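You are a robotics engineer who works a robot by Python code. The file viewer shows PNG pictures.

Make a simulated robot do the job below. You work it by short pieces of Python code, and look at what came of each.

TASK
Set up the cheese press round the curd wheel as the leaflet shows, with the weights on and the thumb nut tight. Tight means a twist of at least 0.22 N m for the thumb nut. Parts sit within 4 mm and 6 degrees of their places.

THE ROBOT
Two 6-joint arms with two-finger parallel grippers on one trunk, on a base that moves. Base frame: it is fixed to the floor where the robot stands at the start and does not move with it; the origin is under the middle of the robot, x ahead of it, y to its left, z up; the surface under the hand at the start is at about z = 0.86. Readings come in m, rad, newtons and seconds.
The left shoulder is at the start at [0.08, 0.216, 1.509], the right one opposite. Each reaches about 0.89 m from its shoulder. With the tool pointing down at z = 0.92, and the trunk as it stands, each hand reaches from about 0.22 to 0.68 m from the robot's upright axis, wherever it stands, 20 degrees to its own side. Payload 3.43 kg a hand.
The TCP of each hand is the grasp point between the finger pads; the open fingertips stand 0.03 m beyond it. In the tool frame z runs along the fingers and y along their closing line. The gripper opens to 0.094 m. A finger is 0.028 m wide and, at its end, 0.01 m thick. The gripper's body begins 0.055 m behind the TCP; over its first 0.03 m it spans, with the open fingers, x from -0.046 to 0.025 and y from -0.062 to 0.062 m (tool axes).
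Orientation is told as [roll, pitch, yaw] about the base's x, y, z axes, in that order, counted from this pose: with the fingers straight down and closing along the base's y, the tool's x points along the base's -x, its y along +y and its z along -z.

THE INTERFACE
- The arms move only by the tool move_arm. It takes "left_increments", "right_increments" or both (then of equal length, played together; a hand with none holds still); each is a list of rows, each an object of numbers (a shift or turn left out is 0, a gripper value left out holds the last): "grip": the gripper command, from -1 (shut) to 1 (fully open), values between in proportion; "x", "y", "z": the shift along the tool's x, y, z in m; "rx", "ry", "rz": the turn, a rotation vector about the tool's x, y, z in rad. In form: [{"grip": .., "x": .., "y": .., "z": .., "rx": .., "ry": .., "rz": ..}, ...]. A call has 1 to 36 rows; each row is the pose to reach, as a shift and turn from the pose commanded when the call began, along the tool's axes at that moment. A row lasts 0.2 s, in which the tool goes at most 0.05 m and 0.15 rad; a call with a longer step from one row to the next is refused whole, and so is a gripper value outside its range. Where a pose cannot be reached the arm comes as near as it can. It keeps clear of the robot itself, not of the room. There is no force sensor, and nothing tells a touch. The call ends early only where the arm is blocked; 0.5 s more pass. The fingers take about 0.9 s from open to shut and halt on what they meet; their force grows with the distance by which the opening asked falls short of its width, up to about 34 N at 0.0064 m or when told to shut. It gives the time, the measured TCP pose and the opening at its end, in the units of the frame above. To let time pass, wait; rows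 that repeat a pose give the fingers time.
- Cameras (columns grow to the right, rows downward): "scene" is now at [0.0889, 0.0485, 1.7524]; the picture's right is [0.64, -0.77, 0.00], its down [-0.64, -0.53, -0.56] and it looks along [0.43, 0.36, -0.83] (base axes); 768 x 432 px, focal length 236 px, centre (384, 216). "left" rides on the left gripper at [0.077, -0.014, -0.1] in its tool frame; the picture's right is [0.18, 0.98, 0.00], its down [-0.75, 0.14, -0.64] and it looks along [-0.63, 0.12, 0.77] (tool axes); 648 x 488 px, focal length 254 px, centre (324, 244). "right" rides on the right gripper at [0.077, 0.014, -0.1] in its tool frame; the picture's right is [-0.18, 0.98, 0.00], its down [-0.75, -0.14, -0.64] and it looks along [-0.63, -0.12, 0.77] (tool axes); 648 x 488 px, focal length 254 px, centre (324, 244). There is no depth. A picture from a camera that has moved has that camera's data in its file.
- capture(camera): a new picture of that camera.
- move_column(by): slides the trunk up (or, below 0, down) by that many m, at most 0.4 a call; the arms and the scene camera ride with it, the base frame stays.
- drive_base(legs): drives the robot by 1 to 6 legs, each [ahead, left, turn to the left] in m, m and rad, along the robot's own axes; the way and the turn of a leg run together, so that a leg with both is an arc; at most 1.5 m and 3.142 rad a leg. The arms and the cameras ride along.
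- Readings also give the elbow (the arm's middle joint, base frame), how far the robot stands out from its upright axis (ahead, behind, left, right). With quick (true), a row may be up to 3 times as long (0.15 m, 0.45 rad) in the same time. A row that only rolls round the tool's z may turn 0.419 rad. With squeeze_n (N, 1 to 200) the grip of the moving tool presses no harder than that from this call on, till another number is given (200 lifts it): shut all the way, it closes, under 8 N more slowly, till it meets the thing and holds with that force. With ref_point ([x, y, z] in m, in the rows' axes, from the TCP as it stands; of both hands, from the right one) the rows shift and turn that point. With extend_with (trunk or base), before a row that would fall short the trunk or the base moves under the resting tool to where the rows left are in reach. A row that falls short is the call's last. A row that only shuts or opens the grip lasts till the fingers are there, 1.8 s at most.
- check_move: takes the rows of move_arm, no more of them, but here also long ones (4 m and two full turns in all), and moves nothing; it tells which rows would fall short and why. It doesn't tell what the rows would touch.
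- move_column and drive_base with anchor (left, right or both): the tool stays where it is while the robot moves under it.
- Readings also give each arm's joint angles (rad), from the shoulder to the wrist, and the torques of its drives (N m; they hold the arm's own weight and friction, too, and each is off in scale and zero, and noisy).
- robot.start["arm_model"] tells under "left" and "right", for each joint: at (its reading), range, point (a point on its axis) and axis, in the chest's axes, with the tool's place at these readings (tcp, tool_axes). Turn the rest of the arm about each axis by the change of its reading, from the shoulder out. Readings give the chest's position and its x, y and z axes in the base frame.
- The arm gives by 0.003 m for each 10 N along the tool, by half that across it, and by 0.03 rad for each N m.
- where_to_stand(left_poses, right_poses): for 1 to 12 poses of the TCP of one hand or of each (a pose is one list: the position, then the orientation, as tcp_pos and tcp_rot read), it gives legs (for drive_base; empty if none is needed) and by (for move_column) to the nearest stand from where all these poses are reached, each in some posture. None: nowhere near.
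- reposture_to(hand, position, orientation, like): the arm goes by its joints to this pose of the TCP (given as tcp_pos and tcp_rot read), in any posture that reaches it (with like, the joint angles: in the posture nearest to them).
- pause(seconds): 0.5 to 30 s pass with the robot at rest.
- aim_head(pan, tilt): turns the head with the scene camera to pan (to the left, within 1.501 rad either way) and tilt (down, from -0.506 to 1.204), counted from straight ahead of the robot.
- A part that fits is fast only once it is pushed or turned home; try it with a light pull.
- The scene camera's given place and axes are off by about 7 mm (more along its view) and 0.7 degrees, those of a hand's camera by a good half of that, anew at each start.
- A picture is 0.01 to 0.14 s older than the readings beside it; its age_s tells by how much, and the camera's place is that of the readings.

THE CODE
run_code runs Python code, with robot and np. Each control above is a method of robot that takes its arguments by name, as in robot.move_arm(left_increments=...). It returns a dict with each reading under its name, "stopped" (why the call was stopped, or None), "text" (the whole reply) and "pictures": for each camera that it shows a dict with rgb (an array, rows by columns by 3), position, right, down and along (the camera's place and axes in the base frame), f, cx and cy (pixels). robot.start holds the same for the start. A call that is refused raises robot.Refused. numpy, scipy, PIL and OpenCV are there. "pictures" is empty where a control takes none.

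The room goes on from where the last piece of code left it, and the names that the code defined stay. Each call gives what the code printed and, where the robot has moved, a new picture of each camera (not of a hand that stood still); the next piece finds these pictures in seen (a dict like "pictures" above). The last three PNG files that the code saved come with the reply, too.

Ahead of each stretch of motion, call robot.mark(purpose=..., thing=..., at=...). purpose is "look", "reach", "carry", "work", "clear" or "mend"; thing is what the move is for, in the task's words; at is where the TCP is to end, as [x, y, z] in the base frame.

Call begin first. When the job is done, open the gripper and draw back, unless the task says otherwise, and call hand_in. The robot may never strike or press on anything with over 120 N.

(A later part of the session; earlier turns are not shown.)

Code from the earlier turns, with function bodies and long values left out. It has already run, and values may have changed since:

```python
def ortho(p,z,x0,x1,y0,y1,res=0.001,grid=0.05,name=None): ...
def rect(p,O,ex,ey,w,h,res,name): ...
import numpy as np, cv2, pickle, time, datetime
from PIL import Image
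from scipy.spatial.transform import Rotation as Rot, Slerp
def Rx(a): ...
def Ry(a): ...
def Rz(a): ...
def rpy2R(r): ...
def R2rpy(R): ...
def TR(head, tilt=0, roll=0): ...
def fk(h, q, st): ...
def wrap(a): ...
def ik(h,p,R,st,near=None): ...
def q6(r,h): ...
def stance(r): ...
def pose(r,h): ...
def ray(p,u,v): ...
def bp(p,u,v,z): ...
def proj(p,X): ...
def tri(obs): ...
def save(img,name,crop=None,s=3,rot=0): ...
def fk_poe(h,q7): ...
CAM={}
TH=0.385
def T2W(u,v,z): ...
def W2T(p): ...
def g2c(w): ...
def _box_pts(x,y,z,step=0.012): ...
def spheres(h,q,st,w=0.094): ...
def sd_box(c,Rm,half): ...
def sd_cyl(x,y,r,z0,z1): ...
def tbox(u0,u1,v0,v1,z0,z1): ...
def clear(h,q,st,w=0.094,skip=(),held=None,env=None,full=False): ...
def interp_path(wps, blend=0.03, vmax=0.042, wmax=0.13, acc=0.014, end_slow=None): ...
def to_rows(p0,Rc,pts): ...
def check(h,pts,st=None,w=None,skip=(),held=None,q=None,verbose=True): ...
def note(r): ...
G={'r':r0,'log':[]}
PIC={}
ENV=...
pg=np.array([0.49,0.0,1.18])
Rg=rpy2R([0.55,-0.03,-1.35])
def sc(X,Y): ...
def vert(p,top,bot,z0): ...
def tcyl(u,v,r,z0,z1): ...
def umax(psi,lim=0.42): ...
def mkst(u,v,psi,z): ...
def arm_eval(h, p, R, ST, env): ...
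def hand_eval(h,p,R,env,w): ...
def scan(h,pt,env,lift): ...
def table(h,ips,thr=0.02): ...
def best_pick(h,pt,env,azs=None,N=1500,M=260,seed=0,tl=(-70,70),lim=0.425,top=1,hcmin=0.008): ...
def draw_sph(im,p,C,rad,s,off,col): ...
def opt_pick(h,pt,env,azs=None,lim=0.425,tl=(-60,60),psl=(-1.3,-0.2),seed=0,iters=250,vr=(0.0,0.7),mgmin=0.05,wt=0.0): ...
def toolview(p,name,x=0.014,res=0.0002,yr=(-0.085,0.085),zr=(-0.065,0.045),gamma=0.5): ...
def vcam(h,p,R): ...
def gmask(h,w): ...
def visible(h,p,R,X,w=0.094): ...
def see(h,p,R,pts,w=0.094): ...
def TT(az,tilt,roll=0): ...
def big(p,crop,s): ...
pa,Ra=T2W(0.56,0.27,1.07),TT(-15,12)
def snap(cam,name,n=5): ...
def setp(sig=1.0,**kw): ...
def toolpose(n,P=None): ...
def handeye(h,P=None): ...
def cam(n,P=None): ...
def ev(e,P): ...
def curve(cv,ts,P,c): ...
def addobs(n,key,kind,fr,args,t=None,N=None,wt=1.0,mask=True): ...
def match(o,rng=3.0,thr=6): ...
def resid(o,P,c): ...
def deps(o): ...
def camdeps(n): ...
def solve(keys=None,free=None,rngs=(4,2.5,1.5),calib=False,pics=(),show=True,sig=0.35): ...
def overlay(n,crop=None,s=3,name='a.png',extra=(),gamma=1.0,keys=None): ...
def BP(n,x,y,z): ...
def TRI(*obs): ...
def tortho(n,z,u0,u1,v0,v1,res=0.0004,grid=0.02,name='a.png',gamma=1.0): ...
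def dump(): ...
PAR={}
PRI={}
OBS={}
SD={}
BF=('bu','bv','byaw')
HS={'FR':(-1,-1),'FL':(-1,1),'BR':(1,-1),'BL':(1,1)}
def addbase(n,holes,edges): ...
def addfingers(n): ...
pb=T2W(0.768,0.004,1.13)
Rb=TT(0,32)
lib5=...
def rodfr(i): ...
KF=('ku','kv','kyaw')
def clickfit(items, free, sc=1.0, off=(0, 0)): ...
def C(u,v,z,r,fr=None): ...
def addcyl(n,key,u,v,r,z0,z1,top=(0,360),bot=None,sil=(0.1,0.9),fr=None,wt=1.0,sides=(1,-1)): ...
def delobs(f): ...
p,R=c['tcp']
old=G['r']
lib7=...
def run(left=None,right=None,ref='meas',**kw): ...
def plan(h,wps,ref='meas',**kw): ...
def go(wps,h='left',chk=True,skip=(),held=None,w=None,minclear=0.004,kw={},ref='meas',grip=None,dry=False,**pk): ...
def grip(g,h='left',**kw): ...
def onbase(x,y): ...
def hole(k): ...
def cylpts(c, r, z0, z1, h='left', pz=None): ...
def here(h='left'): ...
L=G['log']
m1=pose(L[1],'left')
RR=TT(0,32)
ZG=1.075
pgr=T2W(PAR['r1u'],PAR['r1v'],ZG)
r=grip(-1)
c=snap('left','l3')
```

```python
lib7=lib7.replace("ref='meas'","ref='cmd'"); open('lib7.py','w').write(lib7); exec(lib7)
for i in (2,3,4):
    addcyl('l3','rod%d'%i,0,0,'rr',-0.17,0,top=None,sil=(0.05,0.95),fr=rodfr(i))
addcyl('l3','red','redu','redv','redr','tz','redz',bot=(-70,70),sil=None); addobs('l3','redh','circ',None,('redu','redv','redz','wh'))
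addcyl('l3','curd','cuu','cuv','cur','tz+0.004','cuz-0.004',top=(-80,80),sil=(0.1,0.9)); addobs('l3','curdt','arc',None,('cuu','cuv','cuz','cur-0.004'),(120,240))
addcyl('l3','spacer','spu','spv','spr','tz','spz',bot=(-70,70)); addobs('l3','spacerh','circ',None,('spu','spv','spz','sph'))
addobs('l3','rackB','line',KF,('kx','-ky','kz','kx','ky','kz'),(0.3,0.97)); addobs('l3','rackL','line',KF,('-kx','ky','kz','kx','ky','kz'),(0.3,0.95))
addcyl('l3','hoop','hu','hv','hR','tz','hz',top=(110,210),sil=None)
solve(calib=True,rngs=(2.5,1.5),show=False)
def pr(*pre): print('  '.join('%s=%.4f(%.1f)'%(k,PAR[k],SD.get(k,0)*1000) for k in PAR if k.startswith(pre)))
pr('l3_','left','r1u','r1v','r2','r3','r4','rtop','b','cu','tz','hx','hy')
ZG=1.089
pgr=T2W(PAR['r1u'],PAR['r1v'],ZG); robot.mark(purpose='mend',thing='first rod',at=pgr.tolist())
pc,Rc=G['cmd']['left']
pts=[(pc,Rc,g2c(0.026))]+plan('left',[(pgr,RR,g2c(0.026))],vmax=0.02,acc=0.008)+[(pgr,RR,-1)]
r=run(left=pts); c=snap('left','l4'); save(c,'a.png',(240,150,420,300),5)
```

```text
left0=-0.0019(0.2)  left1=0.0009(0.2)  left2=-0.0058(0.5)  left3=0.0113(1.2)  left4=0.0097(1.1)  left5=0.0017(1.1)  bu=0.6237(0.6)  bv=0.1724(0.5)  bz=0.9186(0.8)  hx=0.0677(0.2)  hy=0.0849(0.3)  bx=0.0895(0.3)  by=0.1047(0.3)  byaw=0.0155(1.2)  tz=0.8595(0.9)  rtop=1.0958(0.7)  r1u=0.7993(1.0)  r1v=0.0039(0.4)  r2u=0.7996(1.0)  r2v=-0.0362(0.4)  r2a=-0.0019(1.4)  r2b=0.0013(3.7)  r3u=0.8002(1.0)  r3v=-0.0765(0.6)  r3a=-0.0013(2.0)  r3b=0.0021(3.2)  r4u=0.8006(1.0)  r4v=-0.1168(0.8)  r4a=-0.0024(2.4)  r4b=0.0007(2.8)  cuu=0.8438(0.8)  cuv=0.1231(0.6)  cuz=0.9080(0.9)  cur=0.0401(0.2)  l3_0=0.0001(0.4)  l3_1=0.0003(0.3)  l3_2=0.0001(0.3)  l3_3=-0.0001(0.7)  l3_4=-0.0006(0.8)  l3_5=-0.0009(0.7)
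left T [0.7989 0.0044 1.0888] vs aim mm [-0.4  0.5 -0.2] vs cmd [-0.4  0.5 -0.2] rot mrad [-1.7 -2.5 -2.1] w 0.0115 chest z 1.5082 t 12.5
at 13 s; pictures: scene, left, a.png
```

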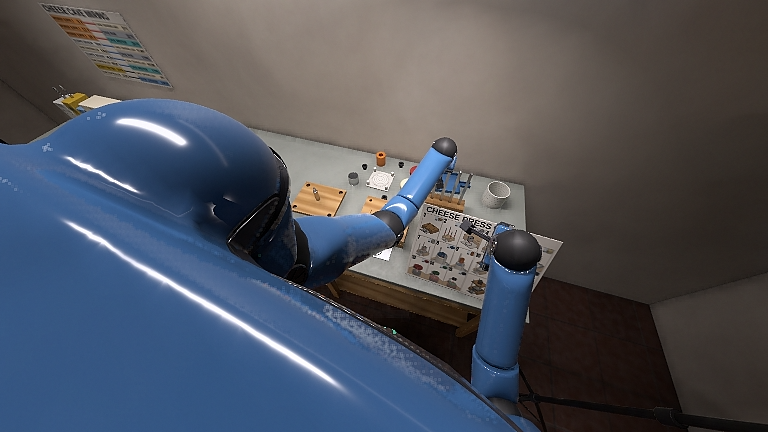

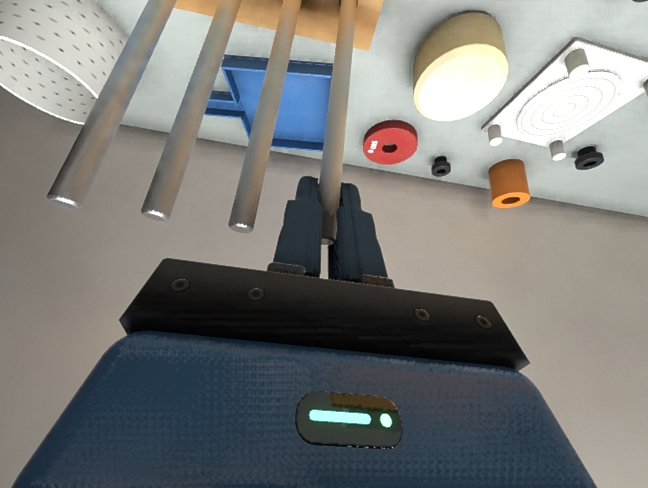

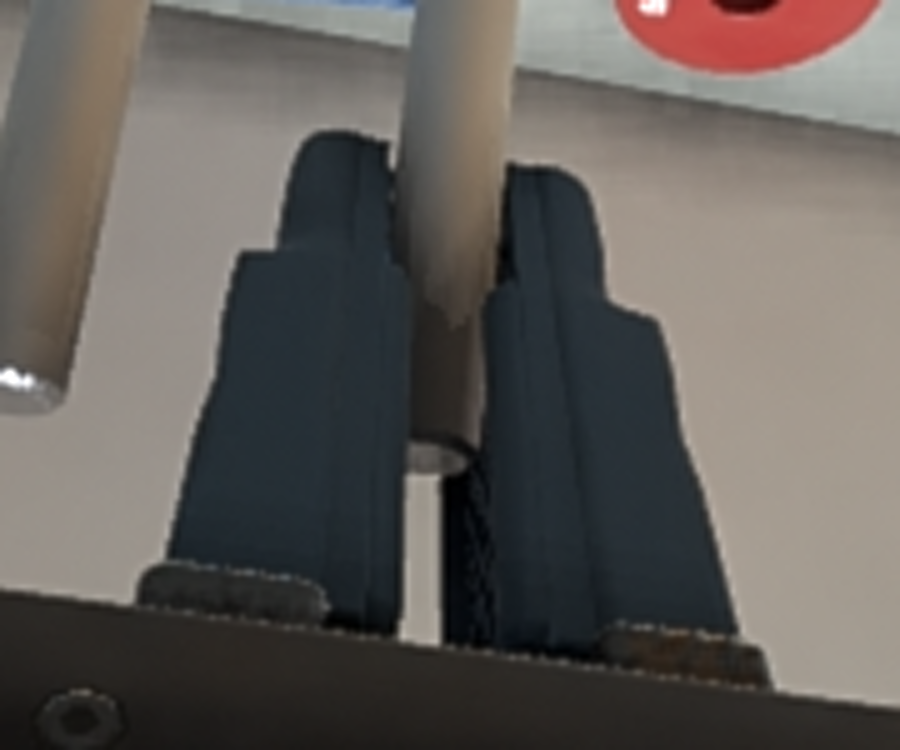

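```python
def allsph(h,q,st,w):
    sp=spheres(h,q,st,w); X=np.vstack([v[0] for v in sp.values()]); rad=np.concatenate([np.broadcast_to(v[1],len(v[0])) for v in sp.values()]); return X,rad
from scipy.spatial.distance import cdist
def armdist(A,B,step=3): 
    ia=np.r_[np.where(A[1]>0)[0],np.where(A[1]==0)[0][::step]]; ib=np.r_[np.where(B[1]>0)[0],np.where(B[1]==0)[0][::step]]
    return (cdist(A[0][ia],B[0][ib])-A[1][ia,None]-B[1][None,ib]).min()
st=stance(G['r'])
LP=[T2W(*hole(k),z) for k in HS for z in (1.10,1.17)]+[T2W(0.8,v,z) for v in (0,-0.116) for z in (1.09,1.17)]+[T2W(0.7,0.0,1.17),T2W(0.62,0.17,1.17)]
LS=[allsph('left',ik('left',p,RR,st)[0],st,0.03) for p in LP]; LS=(np.vstack([a[0] for a in LS]),np.concatenate([a[1] for a in LS]))
HP=np.array([T2W(*hole(k),z) for k in HS for z in (0.919,0.945)])
for k in HS: ENV['tmp'+k]=tcyl(*hole(k),0.006,0.9,1.18)
rng=np.random.default_rng(1); best=[]; gm=gmask('right',0.094); t0=time.time()
while time.time()-t0<50:
    if len(best)>30 and rng.random()<0.7:
        best.sort(key=lambda x:-x[0]); b=best[rng.integers(5)]; cp=b[-1][:3]+rng.normal(size=3)*0.015; a=b[-1][3:]+rng.normal(size=3)*8
    else: cp=rng.uniform([0.33,-0.1,0.95],[0.55,0.12,1.15]); a=rng.uniform([-30,0,-120],[90,70,120])
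    R=TT(*a); p=T2W(*cp)-R@CAM['right'][0]; q,mg=ik('right',p,R,st)
    if mg<0.1 or q[0]<-1.0: continue
    c=vcam('right',p,R); uv=proj(c,HP); z=(HP-c['position'])@c['along']
    if not ((z>0.02)&(uv[:,0]>25)&(uv[:,0]<623)&(uv[:,1]>25)&(uv[:,1]<460)).all(): continue
    if gm[uv[:,1].astype(int),uv[:,0].astype(int)].any(): continue
    rays=c['position']+np.linspace(0,1,40)[:,None,None]*(HP-c['position'])
    if ENV['leaflet'](rays).min()<0.006: continue
    cl=clear('right',q,st)[0]
    if cl<0.025: continue
    d=armdist(allsph('right',q,st,0.094),LS,5)
    if d<0.03: continue
    D=W2T(HP)-cp; sc_=np.mean(np.abs(D[:,1])/np.hypot(D[:,0],D[:,1])/np.linalg.norm(D,axis=1))+3*np.min(np.abs(D[:,1])/np.hypot(D[:,0],D[:,1])/np.linalg.norm(D,axis=1))
    best.append((sc_-0.15*np.abs(q-q6(G['r'],'right')).sum(),cl,d,q,np.r_[cp,a]))
best.sort(key=lambda x:-x[0]); print(len(best))
for b in best[:4]: print(b)
for k in HS: del ENV['tmp'+k]
```

```text
26
(np.float64(2.3623576229408583), 0.051, np.float64(0.03295862210520791), array([-0.6881,  0.0062,  1.6592,  0.8121, -0.8392,  1.0059]), array([   0.3526,    0.0113,    1.1281,   54.4871,   63.4765, -111.4838]))
(np.float64(2.3336515538325067), 0.0553, np.float64(0.04212037201369301), array([-0.6914, -0.0598,  1.6939,  0.8066, -0.7352,  0.9424]), array([   0.336 ,    0.004 ,    1.115 ,   49.736 ,   65.3998, -106.4096]))
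(np.float64(2.2187042996185973), 0.0544, np.float64(0.03307428488276473), array([-0.9196,  0.1029,  1.4528,  0.684 , -0.6973, -0.9598]), array([ 0.354 ,  0.021 ,  0.987 , 58.7599, 59.3877,  7.758 ]))
(np.float64(2.1614770775708), 0.0424, np.float64(0.033234019347661035), array([-0.723 , -0.0098,  1.623 ,  0.839 , -0.6602,  0.9713]), array([   0.3537,    0.0196,    1.1174,   48.863 ,   67.9141, -108.9884]))
at 13 s; pictures: none, as the robot has not moved
```

```python
AZH={'BR':-45,'FR':-40,'BL':-25,'FL':-15}
LP=[(T2W(*hole(k),z),TT(AZH[k],32)) for k in HS for z in (1.10,1.17)]+[(T2W(0.8,v,z),RR) for v in (0,-0.116) for z in (1.09,1.17)]+[(T2W(0.7,0.0,1.17),TT(-15,32)),(T2W(0.62,0.17,1.17),TT(-20,32))]
print([round(ik('left',p,R,st)[1],2) for p,R in LP])
LS=[allsph('left',ik('left',p,R,st)[0],st,0.03) for p,R in LP]; LS=(np.vstack([a[0] for a in LS]),np.concatenate([a[1] for a in LS]))
for k in HS: ENV['tmp'+k]=tcyl(*hole(k),0.006,0.9,1.18)
rng=np.random.default_rng(2); best=[]; t0=time.time()
while time.time()-t0<50:
    if len(best)>8 and rng.random()<0.8:
        best.sort(key=lambda x:-x[0]); b=best[rng.integers(5)]; cp=b[-1][:3]+rng.normal(size=3)*0.012; a=b[-1][3:]+rng.normal(size=3)*7
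    else: cp=rng.uniform([0.32,-0.03,0.98],[0.48,0.12,1.15]); a=rng.uniform([-10,10,-110],[80,65,30])
    R=TT(*a); p=T2W(*cp)-R@CAM['right'][0]; q,mg=ik('right',p,R,st)
    if mg<0.1 or q[0]<-0.95: continue
    c=vcam('right',p,R); uv=proj(c,HP); z=(HP-c['position'])@c['along']
    if not ((z>0.02)&(uv[:,0]>25)&(uv[:,0]<623)&(uv[:,1]>25)&(uv[:,1]<460)).all(): continue
    if gm[uv[:,1].astype(int),uv[:,0].astype(int)].any(): continue
    rays=c['position']+np.linspace(0,1,40)[:,None,None]*(HP-c['position'])
    if ENV['leaflet'](rays).min()<0.006: continue
    cl=clear('right',q,st)[0]
    if cl<0.03: continue
    d=armdist(allsph('right',q,st,0.094),LS,5)
    if d<0.035: continue
    D=W2T(HP)-cp; Ld=np.linalg.norm(D,axis=1); sc_=np.mean(np.sqrt(np.abs(D[:,2])/Ld)/Ld)
    best.append((sc_-0.1*np.abs(q-q6(G['r'],'right')).sum(),cl,d,q,np.r_[cp,a]))
best.sort(key=lambda x:-x[0]); print(len(best))
for b in best[:4]: print(b)
for k in HS: del ENV['tmp'+k]
```

```text
[np.float64(0.37), np.float64(0.15), np.float64(0.38), np.float64(0.15), np.float64(0.44), np.float64(0.26), np.float64(0.45), np.float64(0.26), np.float64(0.71), np.float64(0.56), np.float64(0.29), np.float64(0.55), np.float64(0.38), np.float64(0.22)]
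1079
(np.float64(2.2764597455097233), 0.0303, np.float64(0.037765020411895764), array([-0.9484,  0.2345,  1.2319,  0.2534, -0.4942,  1.4909]), array([   0.3978,    0.1264,    1.061 ,   40.4554,   56.7445, -102.7686]))
(np.float64(2.2755509601186605), 0.0335, np.float64(0.03541752262454456), array([-0.94  ,  0.2335,  1.258 ,  0.3201, -0.5401,  1.4438]), array([   0.3969,    0.1255,    1.07  ,   43.0096,   56.3216, -104.8675]))
(np.float64(2.2694907601048135), 0.0359, np.float64(0.03626815800806998), array([-0.9496,  0.2686,  1.2171,  0.3442, -0.5984,  1.3959]), array([   0.3963,    0.1356,    1.0666,   46.0788,   53.2313, -104.7924]))
(np.float64(2.2662552427840024), 0.0302, np.float64(0.03612705432044896), array([-0.926 ,  0.25  ,  1.2071,  0.4971, -0.514 ,  1.3301]), array([   0.3994,    0.1249,    1.07  ,   47.023 ,   58.1191, -110.1195]))
at 13 s; pictures: none, as the robot has not moved
```

```python
Ro=TT(42,56,-104); po=T2W(0.39,0.105,1.066)-Ro@CAM['right'][0]; print(W2T(po),ik('right',po,Ro,st))
see('right',po,Ro,{k:(*hole(k),0.92) for k in HS})
print('arm gap',armdist(allsph('right',ik('right',po,Ro,st)[0],st,0.094),LS,3))
ptsR=plan('right',[(T2W(0.43,-0.06,1.08),TT(20,48,-95),None),(po,Ro,None)],blend=0.08); check('right',ptsR)
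HELD=cylpts((PAR['r1u'],PAR['r1v']),0.006,0.862,1.096); p=W2T(G['cmd']['left'][0]); hb=hole('BR'); print(hb)
ptsL=plan('left',[(T2W(p[0],p[1],ZG+0.045),RR,None,0.02),(T2W(p[0],p[1],ZG+0.085),RR,None),(T2W(0.74,0.06,ZG+0.088),TT(-28,32),None),(T2W(*hb,ZG+0.074),TT(-45,32),None,0.02)],blend=0.02,vmax=0.04,acc=0.008)
check('left',ptsL,held=HELD,skip=(('held','rack'),('held','table')))
def both_gap(L_,R_,wl=0.02,wr=0.094):
    n=max(len(L_),len(R_)); st=stance(G['r']); out=[]
    for i in range(n):
        a=L_[min(i,len(L_)-1)]; b=R_[min(i,len(R_)-1)]
        out.append(armdist(allsph('left',ik('left',a[0],a[1],st)[0],st,wl),allsph('right',ik('right',b[0],b[1],st)[0],st,wr)))
    return np.round(min(out),3),int(np.argmin(out))
print(both_gap(ptsL,ptsR))
def cm(left=None,right=None):
    n=max(len(left or []),len(right or [])); pl={h:(x+[x[-1]]*(n-len(x))) for h,x in (('left',left),('right',right)) if x}
    print(robot.check_move(**{h+'_increments':to_rows(*G['cmd'][h],pl[h][:36]) for h in pl})['text'])
cm(ptsL,ptsR)
```

```text
[0.4799 0.0927 0.9852] (array([-0.9101,  0.1822,  1.3195,  0.3287, -0.5588,  1.4162]), np.float64(0.9574063405182031))
  sees: FR(321,237), FL(326,24), BR(391,230), BL(399,89) | not: []
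arm gap 0.04568743837059705
right rows 11 joint margin (0.246, 0, array([-0.5925,  0.1659,  2.1426, -0.1949, -1.7609,  1.8077])) max dq (0.17, 4) 
  clear [(0.0166, 'fing', 'leaflet', 7), (0.0327, 'body', 'leaflet', 10), (0.0551, 'fing', 'base', 10), (0.0591, 'fing', 'table', 10), (0.0732, 'fing', 'cleats', 10)]
[0.6926 0.0886]
left rows 15 joint margin (0.275, 14, array([ 0.375 ,  0.4043,  1.7605,  0.3853, -1.7325, -0.6283])) max dq (0.14, 6) 
  clear [(0.0125, 'held', 'cleats', 14), (0.0126, 'fing', 'rack2', 0), (0.0172, 'held', 'base', 14), (0.0283, 'held', 'rack2', 0), (0.0511, 'cam', 'leaflet', 0)]
(np.float64(0.045), 7)
every row is in reach
at 13 s; pictures: scene
```

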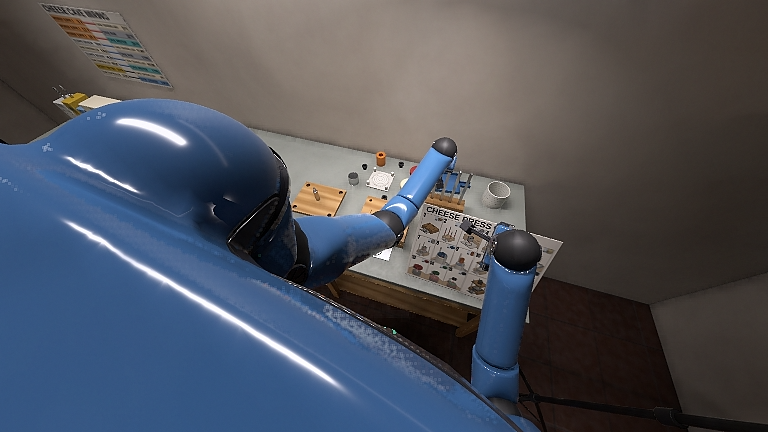

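```python
Ro=TT(45,56,-104); po=T2W(0.39,0.105,1.066)-Ro@CAM['right'][0]
ptsR=plan('right',[(T2W(0.41,-0.03,1.07),TT(22,48,-95),None),(po,Ro,None)],blend=0.08); mg=check('right',ptsR); print(both_gap(ptsL,ptsR)); assert mg[1]>0.02
robot.mark(purpose='carry',thing='first rod',at=T2W(*hb,1.105).tolist())
r=run(left=ptsL,right=ptsR)
c=snap('left','l5'); d=snap('right','r2'); snap('scene','s3'); save(d,'a.png',(260,0,600,300),3.5,1)
```

```text
right rows 11 joint margin (0.242, 0, array([-0.5974,  0.1649,  2.1451, -0.1982, -1.7656,  1.8112])) max dq (0.16, 8) 
  clear [(0.0258, 'fing', 'leaflet', 8), (0.0302, 'body', 'leaflet', 10), (0.0544, 'fing', 'base', 10), (0.0591, 'fing', 'table', 10), (0.072, 'fing', 'cleats', 10)]
(np.float64(0.043), 7)
left T [0.6931 0.0885 1.1632] vs aim mm [ 0.4 -0.1  0.2] vs cmd [ 0.4 -0.1  0.2] rot mrad [-3.7 -1.3 -3.7] w 0.0115 chest z 1.5082 t 16.0
right T [0.4802 0.0987 0.9859] vs aim mm [-0.2  1.2  0.7] vs cmd [-0.2  1.2  0.7] rot mrad [-0.1  0.3 -2. ] w 0.0937 chest z 1.5082 t 16.0
at 16 s; pictures: scene, right, left, a.png
```

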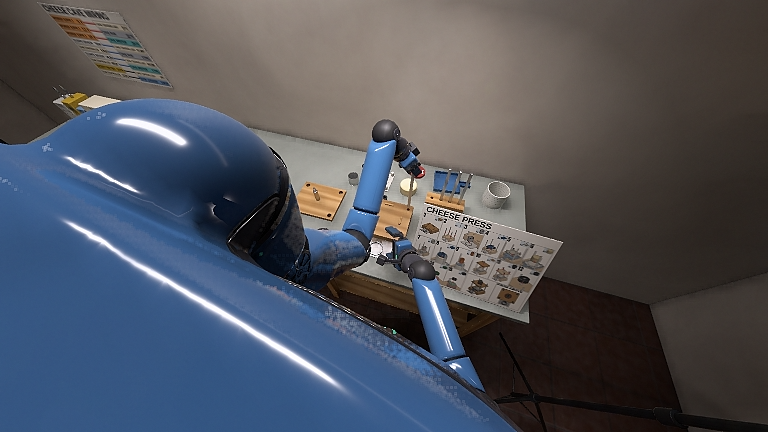

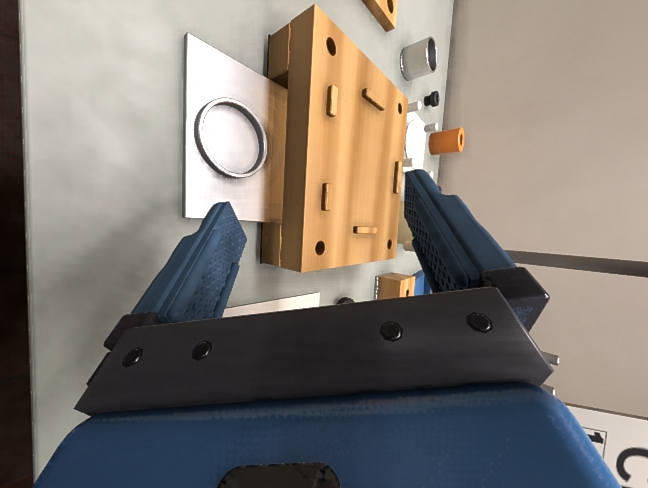

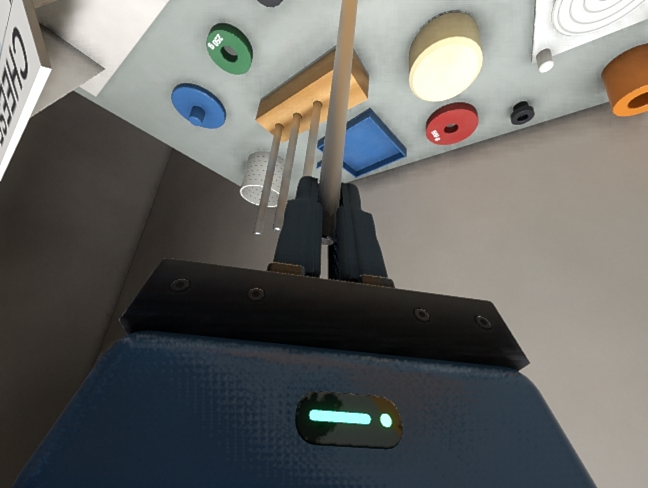

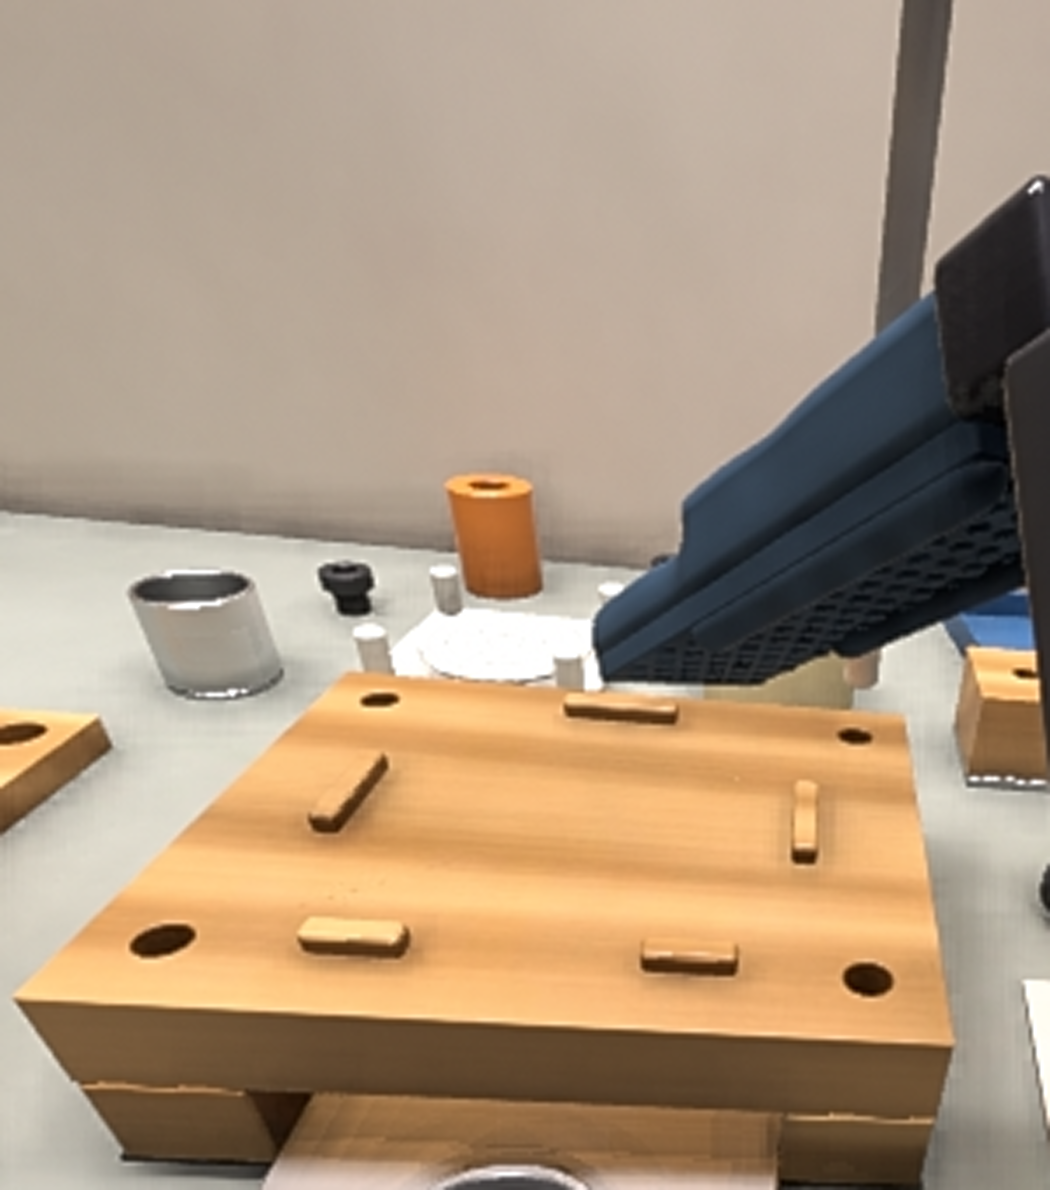

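```python
lib5=lib5.replace("""elif fr[0]=='held': o,A=c['tcp']; o=""","""elif fr[0]=='held': o,A=toolpose(fr[4],P); o=""")
lib5=lib5.replace("""    walk(o['cv'][1:]); return""","""    fr=o['cv'][1]
    if isinstance(fr,tuple) and isinstance(fr[0],str) and fr[0]=='held': names.update('%s_%d'%(fr[4],i) for i in range(6))
    walk(o['cv'][1:]); return""")
lib5=lib5.replace("if k in cd and (n,k) not in dc","if k in cd and (n,k) not in dc")
open('lib5.py','w').write(lib5); exec(lib5)
addbase('r2',HS,['F','R','L',('B',(0.03,0.97)),'vFL','vFR']); addfingers('r2')
setp(0.01,ringx=-0.13,ringy=0.0,ringz=0.869,ringo=0.027,ringi=0.024)
for n in ('l5',):
    addcyl(n,'green','gru','grv','grr','tz','grz',bot=(-70,70),sil=None); addobs(n,'greenh','circ',None,('gru','grv','grz','wh'))
    addcyl(n,'foll','fu','fv','fr_','tz','fz',bot=(-70,70),top=(80,280),sil=None); addcyl(n,'knob','fu','fv','fkr','fz','fkz')
    addcyl(n,'red','redu','redv','redr','tz','redz',bot=(-70,70),sil=None); addobs(n,'redh','circ',None,('redu','redv','redz','wh'))
    addcyl(n,'curd','cuu','cuv','cur','tz+0.004','cuz-0.004',top=(-80,80),sil=(0.1,0.9)); addobs(n,'curdt','arc',None,('cuu','cuv','cuz','cur-0.004'),(120,240))
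    addobs(n,'rackF','line',KF,('-kx','-ky','kz','-kx','ky','kz'),(0.05,0.75)); addobs(n,'rackR','line',KF,('-kx','-ky','kz','kx','-ky','kz'),(0.05,0.6)); addobs(n,'rackL','line',KF,('-kx','ky','kz','kx','ky','kz'),(0.3,0.95))
    for i in (3,4): addcyl(n,'rod%d'%i,0,0,'rr',-0.17,0,top=None,sil=(0.05,0.95),fr=rodfr(i))
addcyl('r2','spacer','spu','spv','spr','tz','spz',top=(90,270),bot=(-60,60))
addcyl('r2','cup','cpu','cpv','cpr','tz','cpz',bot=(-70,70),top=(80,280))
solve(calib=True,rngs=(5,3,2,1.5),show=False); pr('left','right','r2_','l5_','b','hx','hy','hr','tz','gr','fu','fv','fz','fk','fr_','red','cu','sp','cp')
overlay('r2',(160,0,500,290),3.5,'a.png'); overlay('l5',(150,0,520,260),3.5,'b.png');
```

```text
left0=-0.0020(0.2)  left1=0.0005(0.2)  left2=-0.0055(0.4)  left3=0.0093(0.8)  left4=0.0094(0.9)  left5=0.0007(0.9)  right0=-0.0029(0.2)  right1=0.0026(0.2)  right2=0.0061(0.4)  right3=-0.0022(1.1)  right4=0.0021(1.5)  right5=-0.0044(1.0)  bu=0.6243(0.4)  bv=0.1726(0.3)  bz=0.9184(0.5)  hx=0.0676(0.1)  hy=0.0848(0.2)  hr=0.0063(0.0)  bx=0.0894(0.2)  by=0.1044(0.2)  byaw=0.0155(1.0)  tz=0.8598(0.6)  redu=0.9732(0.8)  redv=0.1068(0.4)  redz=0.8738(0.6)  redr=0.0388(0.2)  cuu=0.8439(0.6)  cuv=0.1232(0.3)  cuz=0.9088(0.6)  cur=0.0401(0.1)  spu=0.9833(0.8)  spv=0.3073(0.6)  spz=0.9190(0.6)  spr=0.0235(0.1)  sph=0.0114(0.2)  gru=0.6945(0.5)  grv=-0.1109(0.6)  grz=0.8736(0.6)  grr=0.0290(0.1)  fu=0.7236(0.7)  fv=-0.2471(0.9)  fz=0.8695(0.8)  fr_=0.0435(0.3)  fkr=0.0107(0.1)  fkz=0.8951(0.7)  cpu=0.8170(0.8)  cpv=0.3945(0.6)  cpz=0.9024(0.6)  cpr=0.0248(0.1)  r2_0=-0.0010(0.3)  r2_1=-0.0003(0.4)  r2_2=0.0002(0.3)  r2_3=-0.0001(0.9)  r2_4=0.0002(1.0)  r2_5=0.0002(0.9)  l5_0=-0.0003(0.3)  l5_1=-0.0000(0.3)  l5_2=-0.0002(0.3)  l5_3=-0.0006(0.8)  l5_4=0.0003(0.8)  l5_5=0.0008(0.8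)
at 16 s; pictures: a.png, b.png
```

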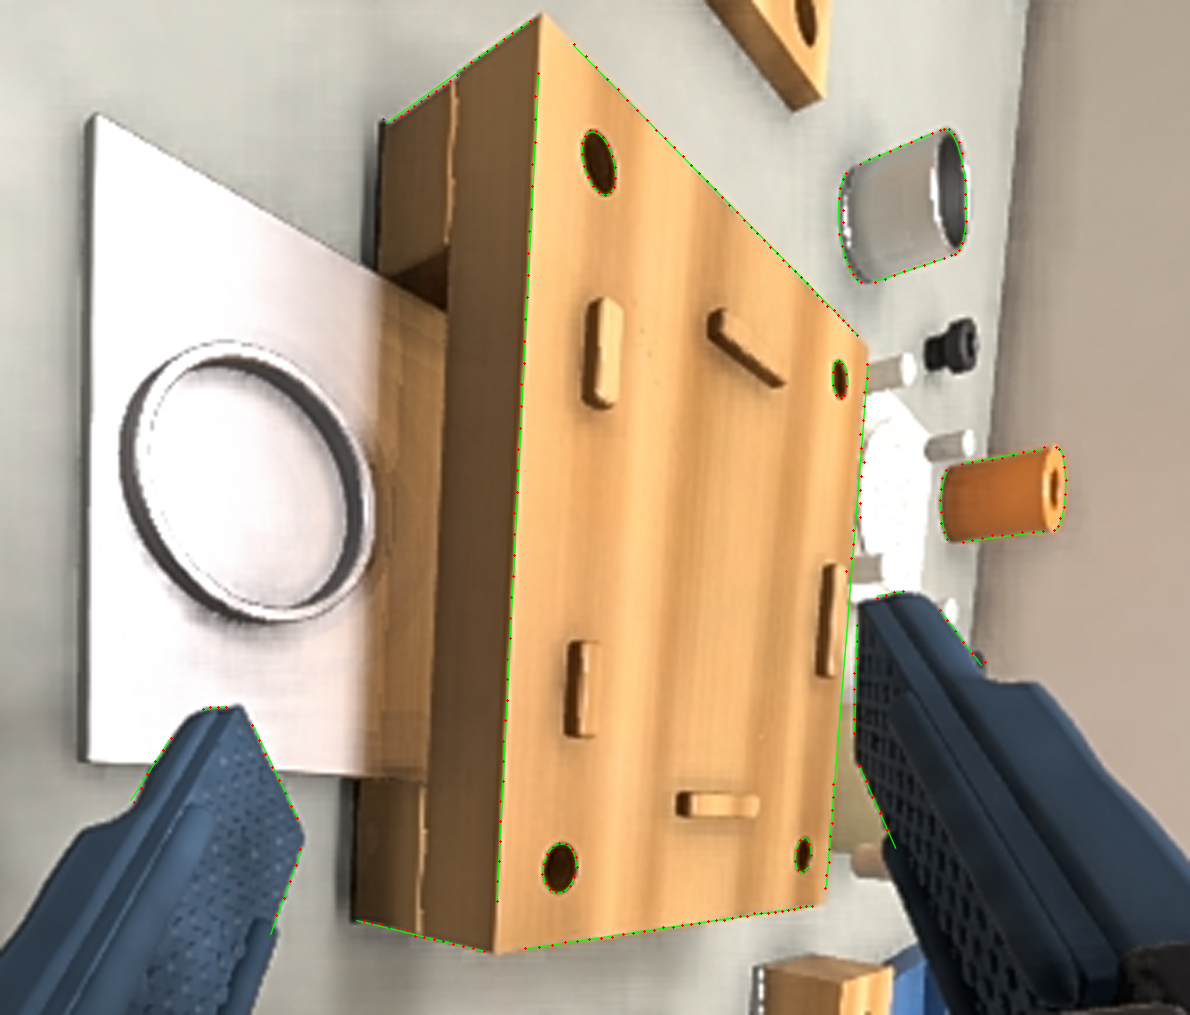

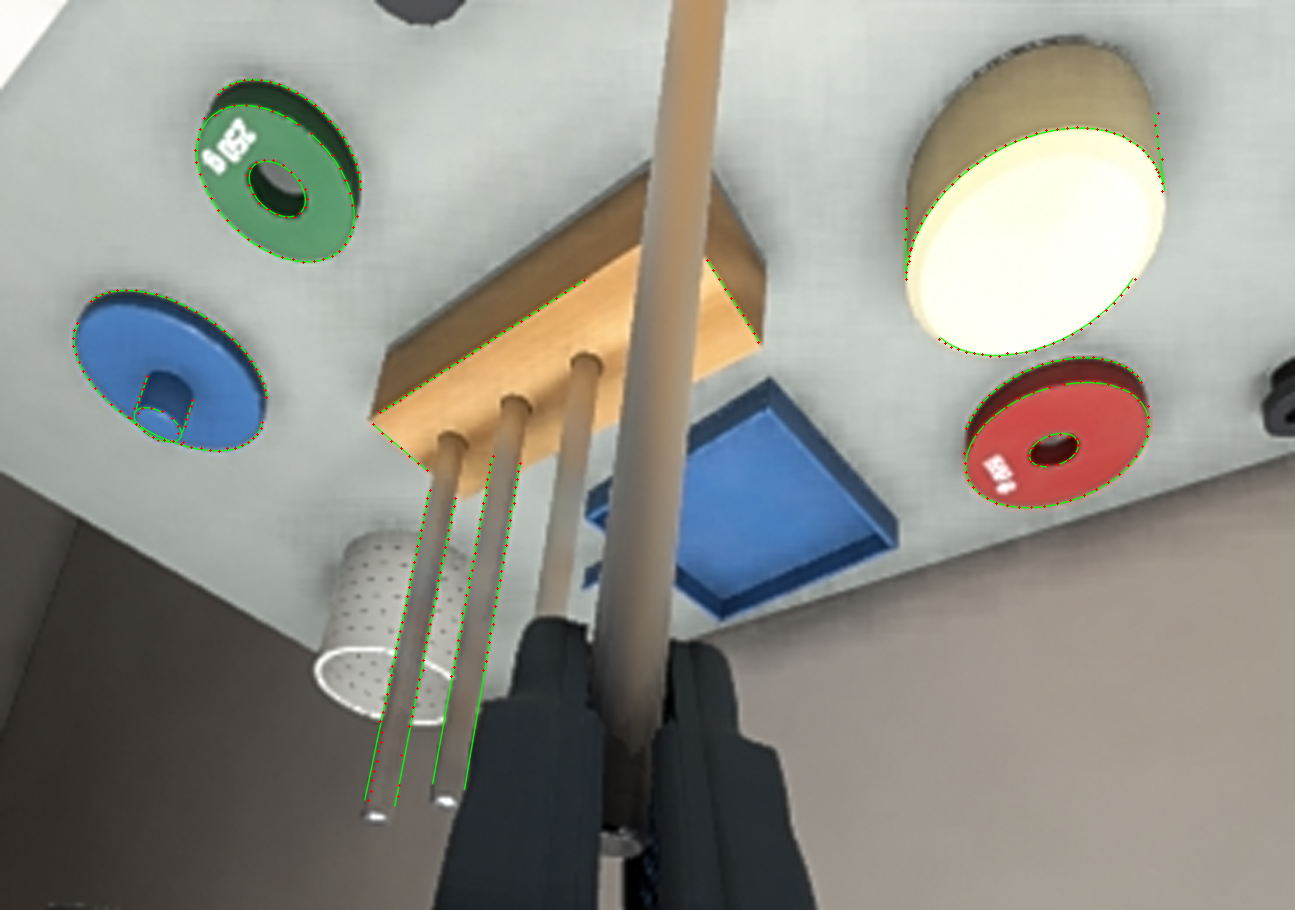

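```python
setp(0.01,rlen=0.23)
def heldfr(tag,Rg,n): return ('held',(tag+'x',tag+'y',tag+'z'),Rg,(tag+'a',tag+'b',tag+'c'),n)
def newheld(tag,origin,n,yaw=0,sp=(0.001,0.0004,0.001),sr=(0.004,0.004,0)):
    p,R=toolpose(n) if isinstance(n,str) else n; o=R.T@(T2W(*origin)-p)
    setp(**{tag+'x':(o[0],sp[0]),tag+'y':(0. if sp[1]<0.0006 else o[1],sp[1]),tag+'z':(o[2],sp[2]),tag+'a':(0.,sr[0]),tag+'b':(0.,sr[1]),tag+'c':(0.,sr[2])})
    HR[tag]=R.T@Rz(TH+yaw)
def heldpose(tag,pz):
    p,R=toolpose(pz) if isinstance(pz,str) else pz
    return p+R@[PAR[tag+k] for k in 'xyz'],R@HR[tag]@Rot.from_rotvec([PAR[tag+k] for k in 'abc']).as_matrix()
HR={}
newheld('A1',(PAR['r1u'],PAR['r1v'],PAR['rtop']),'l4')
fr=heldfr('A1',HR['A1'],'l5')
addcyl('l5','hrod',0,0,'rr',-0.19,-0.035,top=None,sil=(0,1),fr=fr)
for s in (1,-1): OBS['l5','hrod_s%d'%s]['mask']=False
addcyl('r2','hrodU',0,0,'rr',-0.105,-0.06,top=None,sil=(0,1),fr=fr)
addcyl('r2','hrodL',0,0,'rr','-rlen+0.002','-rlen+0.009',top=None,sil=(0,1),fr=fr)
addobs('r2','hrodE','arc',fr,(0,0,'-rlen','rr-0.001'),(-50,50),5)
for k in ('hrodL_s1','hrodL_s-1','hrodE'): OBS['r2',k]['mask']=False
overlay('r2',(380,220,648,290),6,'a.png');
```

```text
at 16 s; pictures: a.png
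```

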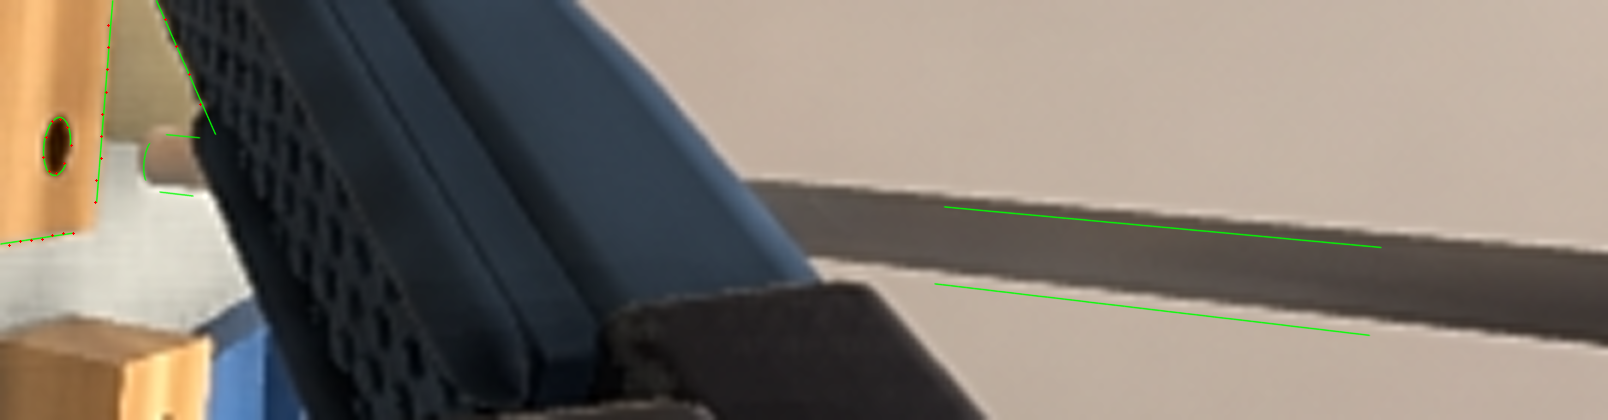

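```python
addcyl('r2','hrodU',0,0,'rr',-0.12,-0.05,top=None,sil=(0,1),fr=fr)
for k in 'xz': PRI['A1'+k]=(PRI['A1'+k][0],0.0015)
solve(calib=True,rngs=(3,2,1.5),show=False); pr('A1','rlen','left','right','r2_','l5_','bu','bv','bz','r1u','rtop')
def tipreport(tag,n,k):
    o,A=heldpose(tag,n); tip=W2T(o-A[:,2]*PAR['rlen']); ax=W2T(A[:,2])
    print('top',W2T(o),'tip',tip,'lean mrad',np.round(ax[:2]*1000,1),'tip-hole mm',np.round((tip-[*hole(k),PAR['bz']])*1000,2)); return tip,ax
tipreport('A1','l5','BR')
print({k[1]:round(float(np.median(o['res'])),2) for k,o in OBS.items() if k[1].startswith('hrod') and len(o['res'])})
overlay('r2',(380,220,648,290),6,'a.png');
```

```text
left0=-0.0021(0.2)  left1=0.0006(0.2)  left2=-0.0055(0.4)  left3=0.0096(0.8)  left4=0.0094(0.9)  left5=0.0010(0.9)  right0=-0.0030(0.2)  right1=0.0026(0.2)  right2=0.0060(0.4)  right3=-0.0025(1.1)  right4=0.0024(1.5)  right5=-0.0042(0.9)  bu=0.6245(0.4)  bv=0.1724(0.3)  bz=0.9181(0.5)  rtop=1.0960(0.5)  r1u=0.7998(0.7)  r2_0=-0.0009(0.3)  r2_1=-0.0006(0.4)  r2_2=0.0001(0.3)  r2_3=-0.0001(0.9)  r2_4=0.0003(1.0)  r2_5=0.0001(0.9)  l5_0=-0.0004(0.3)  l5_1=0.0001(0.3)  l5_2=-0.0002(0.3)  l5_3=-0.0007(0.7)  l5_4=0.0002(0.8)  l5_5=0.0007(0.8)  rlen=0.2305(1.6)  A1x=-0.0028(1.0)  A1y=0.0000(0.2)  A1z=-0.0065(1.3)  A1a=-0.0032(1.3)  A1b=0.0013(2.3)  A1c=0.0000(0.0)
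top [0.692  0.0896 1.1701] tip [0.6913 0.089  0.9396] lean mrad [3.  2.5] tip-hole mm [-2.29  0.48 21.46]
{'hrod_s1': 0.12, 'hrod_s-1': -0.15, 'hrodU_s1': 0.13, 'hrodU_s-1': -0.12, 'hrodL_s1': -0.05, 'hrodL_s-1': 0.25, 'hrodE': -0.11}
at 16 s; pictures: a.png
```

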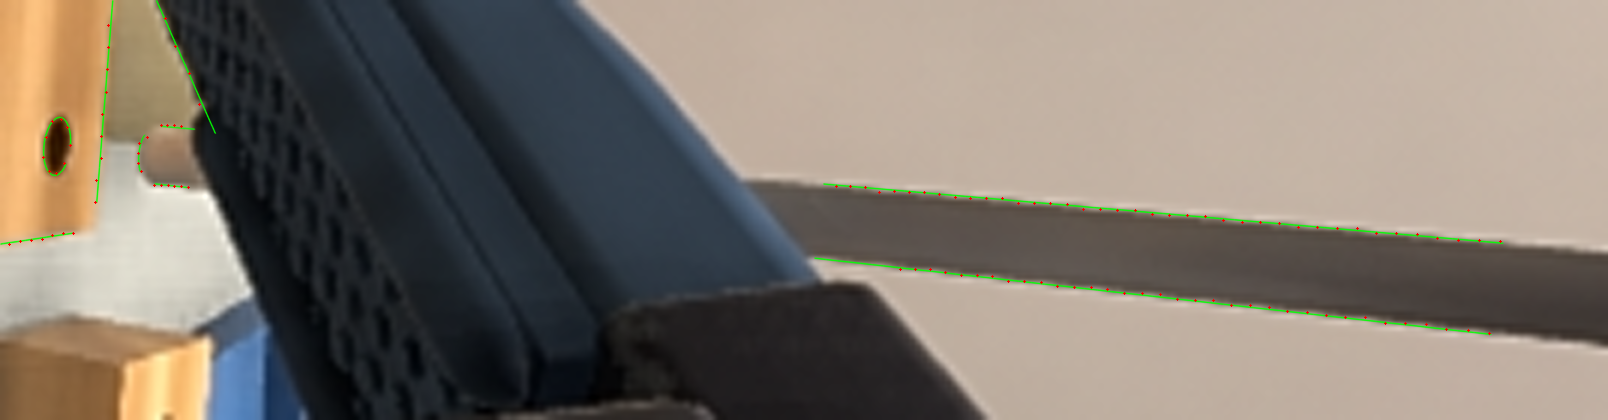

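```python
def shift(d,h='left',rot=None,about=None):
    p,R=G['cmd'][h]; d=T2W(*d)
    if rot is None: return p+d,R
    Q=Rot.from_rotvec(T2W(*rot)).as_matrix(); return about+Q@(p-about)+d,Q@R
tip,ax=tipreport('A1','l5','BR')
p1,R1=shift(np.array([*hole('BR'),PAR['bz']+0.003])-tip,rot=np.cross(ax,[0,0,1]),about=T2W(*tip))
r=go([(p1,R1,None)],chk=False,vmax=0.012,acc=0.005)
snap('left','l6'); snap('right','r3'); 
def alias(n,m):
    # picture n was taken from the same resting pose as m
    PIC[n]['same']=m
lib5=lib5.replace("    P=PAR if P is None else P; c=PIC[n]; p,R=c['tcp']","    P=PAR if P is None else P; n=PIC[n].get('same',n); c=PIC[n]; p,R=c['tcp']").replace("    h=PIC[n]['cam']; return {k","    n=PIC[n].get('same',n); h=PIC[n]['cam']; return {k").replace("    if n+'_0' not in PAR:","    if n+'_0' not in PAR and 'same' not in PIC[n]:")
open('lib5.py','w').write(lib5); exec(lib5)
print(PIC['r3']['tcp'][0]-PIC['r2']['tcp'][0],cv2.phaseCorrelate(PIC['r2']['rgb'][:200,170:420,0].astype(np.float32),PIC['r3']['rgb'][:200,170:420,0].astype(np.float32)))
alias('r3','r2'); fr=heldfr('A1',HR['A1'],'l6')
addcyl('l6','hrod',0,0,'rr',-0.19,-0.035,top=None,sil=(0,1),fr=fr)
for s in (1,-1): OBS['l6','hrod_s%d'%s]['mask']=False
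def addround(n,names):
    if 'green' in names: addcyl(n,'green','gru','grv','grr','tz','grz',bot=(-70,70),sil=None); addobs(n,'greenh','circ',None,('gru','grv','grz','wh'))
    if 'foll' in names: addcyl(n,'foll','fu','fv','fr_','tz','fz',bot=(-70,70),top=(80,280),sil=None); addcyl(n,'knob','fu','fv','fkr','fz','fkz')
    if 'red' in names: addcyl(n,'red','redu','redv','redr','tz','redz',bot=(-70,70),sil=None); addobs(n,'redh','circ',None,('redu','redv','redz','wh'))
    if 'curd' in names: addcyl(n,'curd','cuu','cuv','cur','tz+0.004','cuz-0.004',top=(-80,80),sil=(0.1,0.9)); addobs(n,'curdt','arc',None,('cuu','cuv','cuz','cur-0.004'),(120,240))
    if 'spacer' in names: addcyl(n,'spacer','spu','spv','spr','tz','spz',bot=(-70,70)); addobs(n,'spacerh','circ',None,('spu','spv','spz','sph'))
    if 'nut' in names: addcyl(n,'nut','nu','nv','nr','tz','nz',bot=(-70,70),top=(80,280),sil=None); addobs(n,'nuth','circ',None,('nu','nv','nz','nh'))
    if 'cup' in names: addcyl(n,'cup','cpu','cpv','cpr','tz','cpz',bot=(-70,70),top=(80,280))
addround('l6',('green','foll','red','curd')); addround('l4',('red','curd','spacer'))
for i in (2,3,4): addcyl('l4','rod%d'%i,0,0,'rr',-0.17,0,top=None,sil=(0.05,0.95),fr=rodfr(i))
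addcyl('r3','hrodU',0,0,'rr',-0.10,-0.03,top=None,sil=(0,1),fr=fr)
addcyl('r3','hrodL',0,0,'rr','-rlen+0.002','-rlen+0.026',top=None,sil=(0,1),fr=fr)
addobs('r3','hrodE','arc',fr,(0,0,'-rlen','rr-0.001'),(-50,50),5)
for k in ('hrodL_s1','hrodL_s-1','hrodE'): OBS['r3',k]['mask']=False
solve(calib=True,rngs=(2,1.5),show=False); pr('A1','rlen','l6_','l4_'); tipreport('A1','l6','BR')
a=overlay('r3',(380,232,420,258),20,None,extra=[C('hx','-hy','bz','hr',BF)]); b=big(PIC['r3'],(380,232,420,258),20); Image.fromarray(np.hstack([np.rot90(a),np.rot90(b)])).save('a.png')
```

```text
top [0.692  0.0896 1.1701] tip [0.6913 0.089  0.9396] lean mrad [3.  2.5] tip-hole mm [-2.29  0.48 21.46]
left T [0.6953 0.0884 1.1465] vs aim mm [1.  0.8 2. ] vs cmd [1.  0.8 2. ] rot mrad [-5.3  3.8 -3.2] w 0.0114 chest z 1.5082 t 17.5
[0.0001 0.0001 0.    ] ((-0.06198202120214091, 0.03280092087341302), 1.0059840846633912)
rlen=0.2311(1.6)  A1x=-0.0032(0.9)  A1y=0.0001(0.1)  A1z=-0.0063(1.3)  A1a=-0.0030(1.1)  A1b=-0.0003(1.9)  A1c=0.0000(0.0)  l6_0=0.0000(0.3)  l6_1=-0.0007(0.3)  l6_2=-0.0006(0.3)  l6_3=-0.0004(0.6)  l6_4=-0.0001(0.7)  l6_5=0.0006(0.6)  l4_0=-0.0002(0.3)  l4_1=0.0007(0.3)  l4_2=0.0007(0.3)  l4_3=0.0003(0.6)  l4_4=0.0003(0.8)  l4_5=-0.0008(0.6)
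top [0.6947 0.0883 1.1529] tip [0.6939 0.0875 0.9219] lean mrad [3.3 3.2] tip-hole mm [ 0.16 -0.93  4.01]
at 18 s; pictures: scene, left, a.png
```

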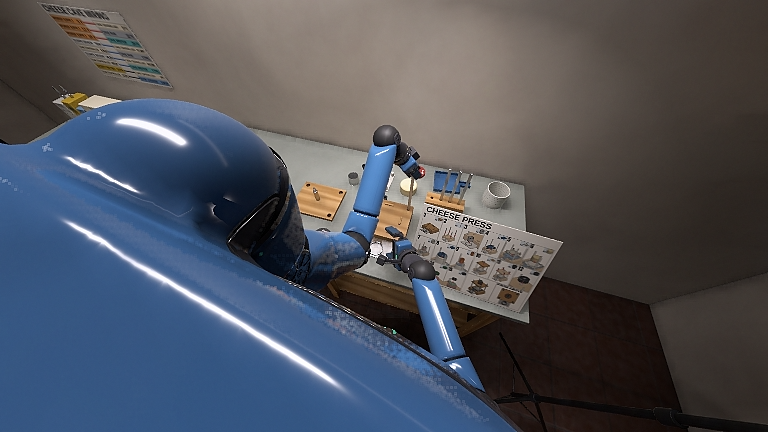

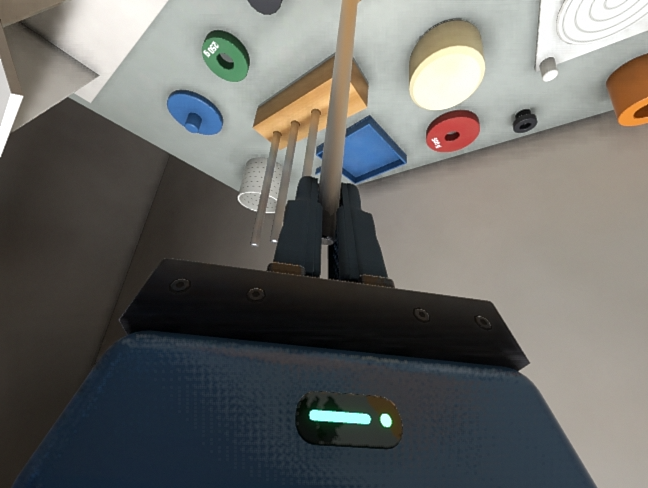

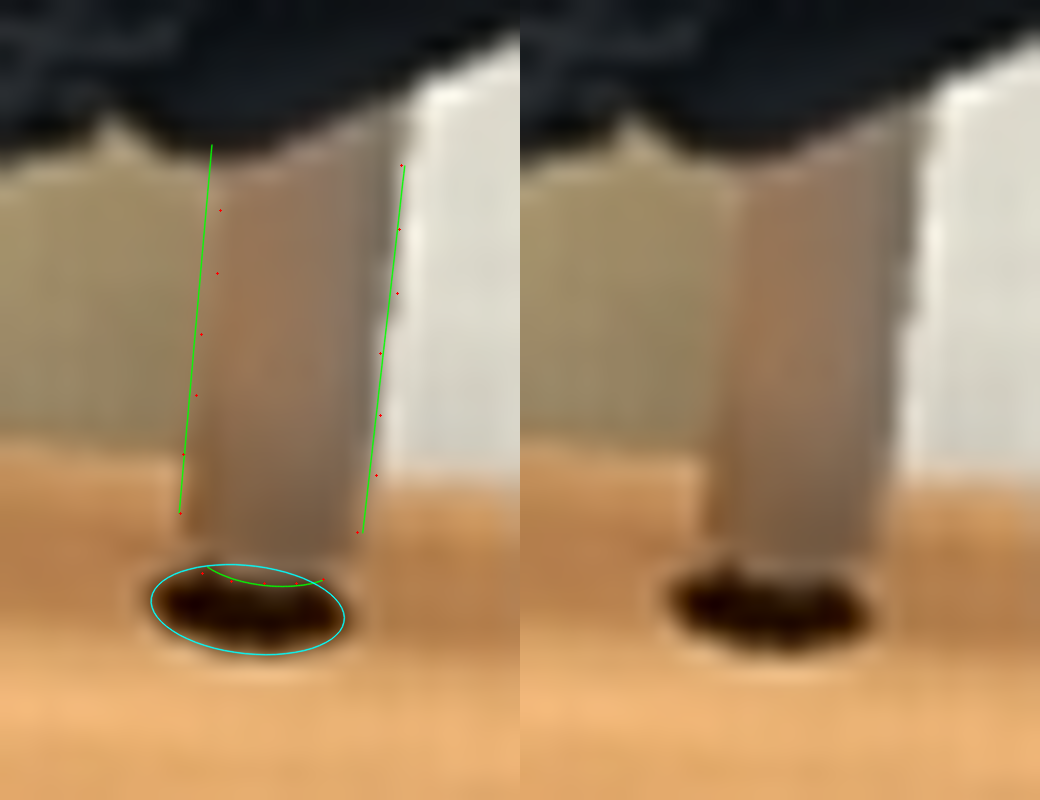

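```python
robot.mark(purpose='work',thing='first rod',at=T2W(*hole('BR'),1.103).tolist())
z0=here()[2]
p1,R1=shift([-0.0001,0.001,-0.001]); p2,_=shift([-0.0001,0.001,-0.013])
r=go([(p1,R1,None),(p2,R1,None)],chk=False,vmax=0.006,acc=0.004,blend=0)
print('went down',z0-here()[2],r['left_joint torques'])
snap('right','r4',3); save(PIC['r4'],'a.png',(370,222,430,268),12,1)
```

```text
left T [0.6955 0.0889 1.1337] vs aim mm [1.3 0.4 2.2] vs cmd [1.3 0.4 2.2] rot mrad [-5.3  3.8 -3.2] w 0.0114 chest z 1.5082 t 18.5
went down 0.012800000000000145 [-0.97, 14.85, 0.32, 6.99, 0.34, 0.32, 0.04]
at 19 s; pictures: scene, left, a.png
```

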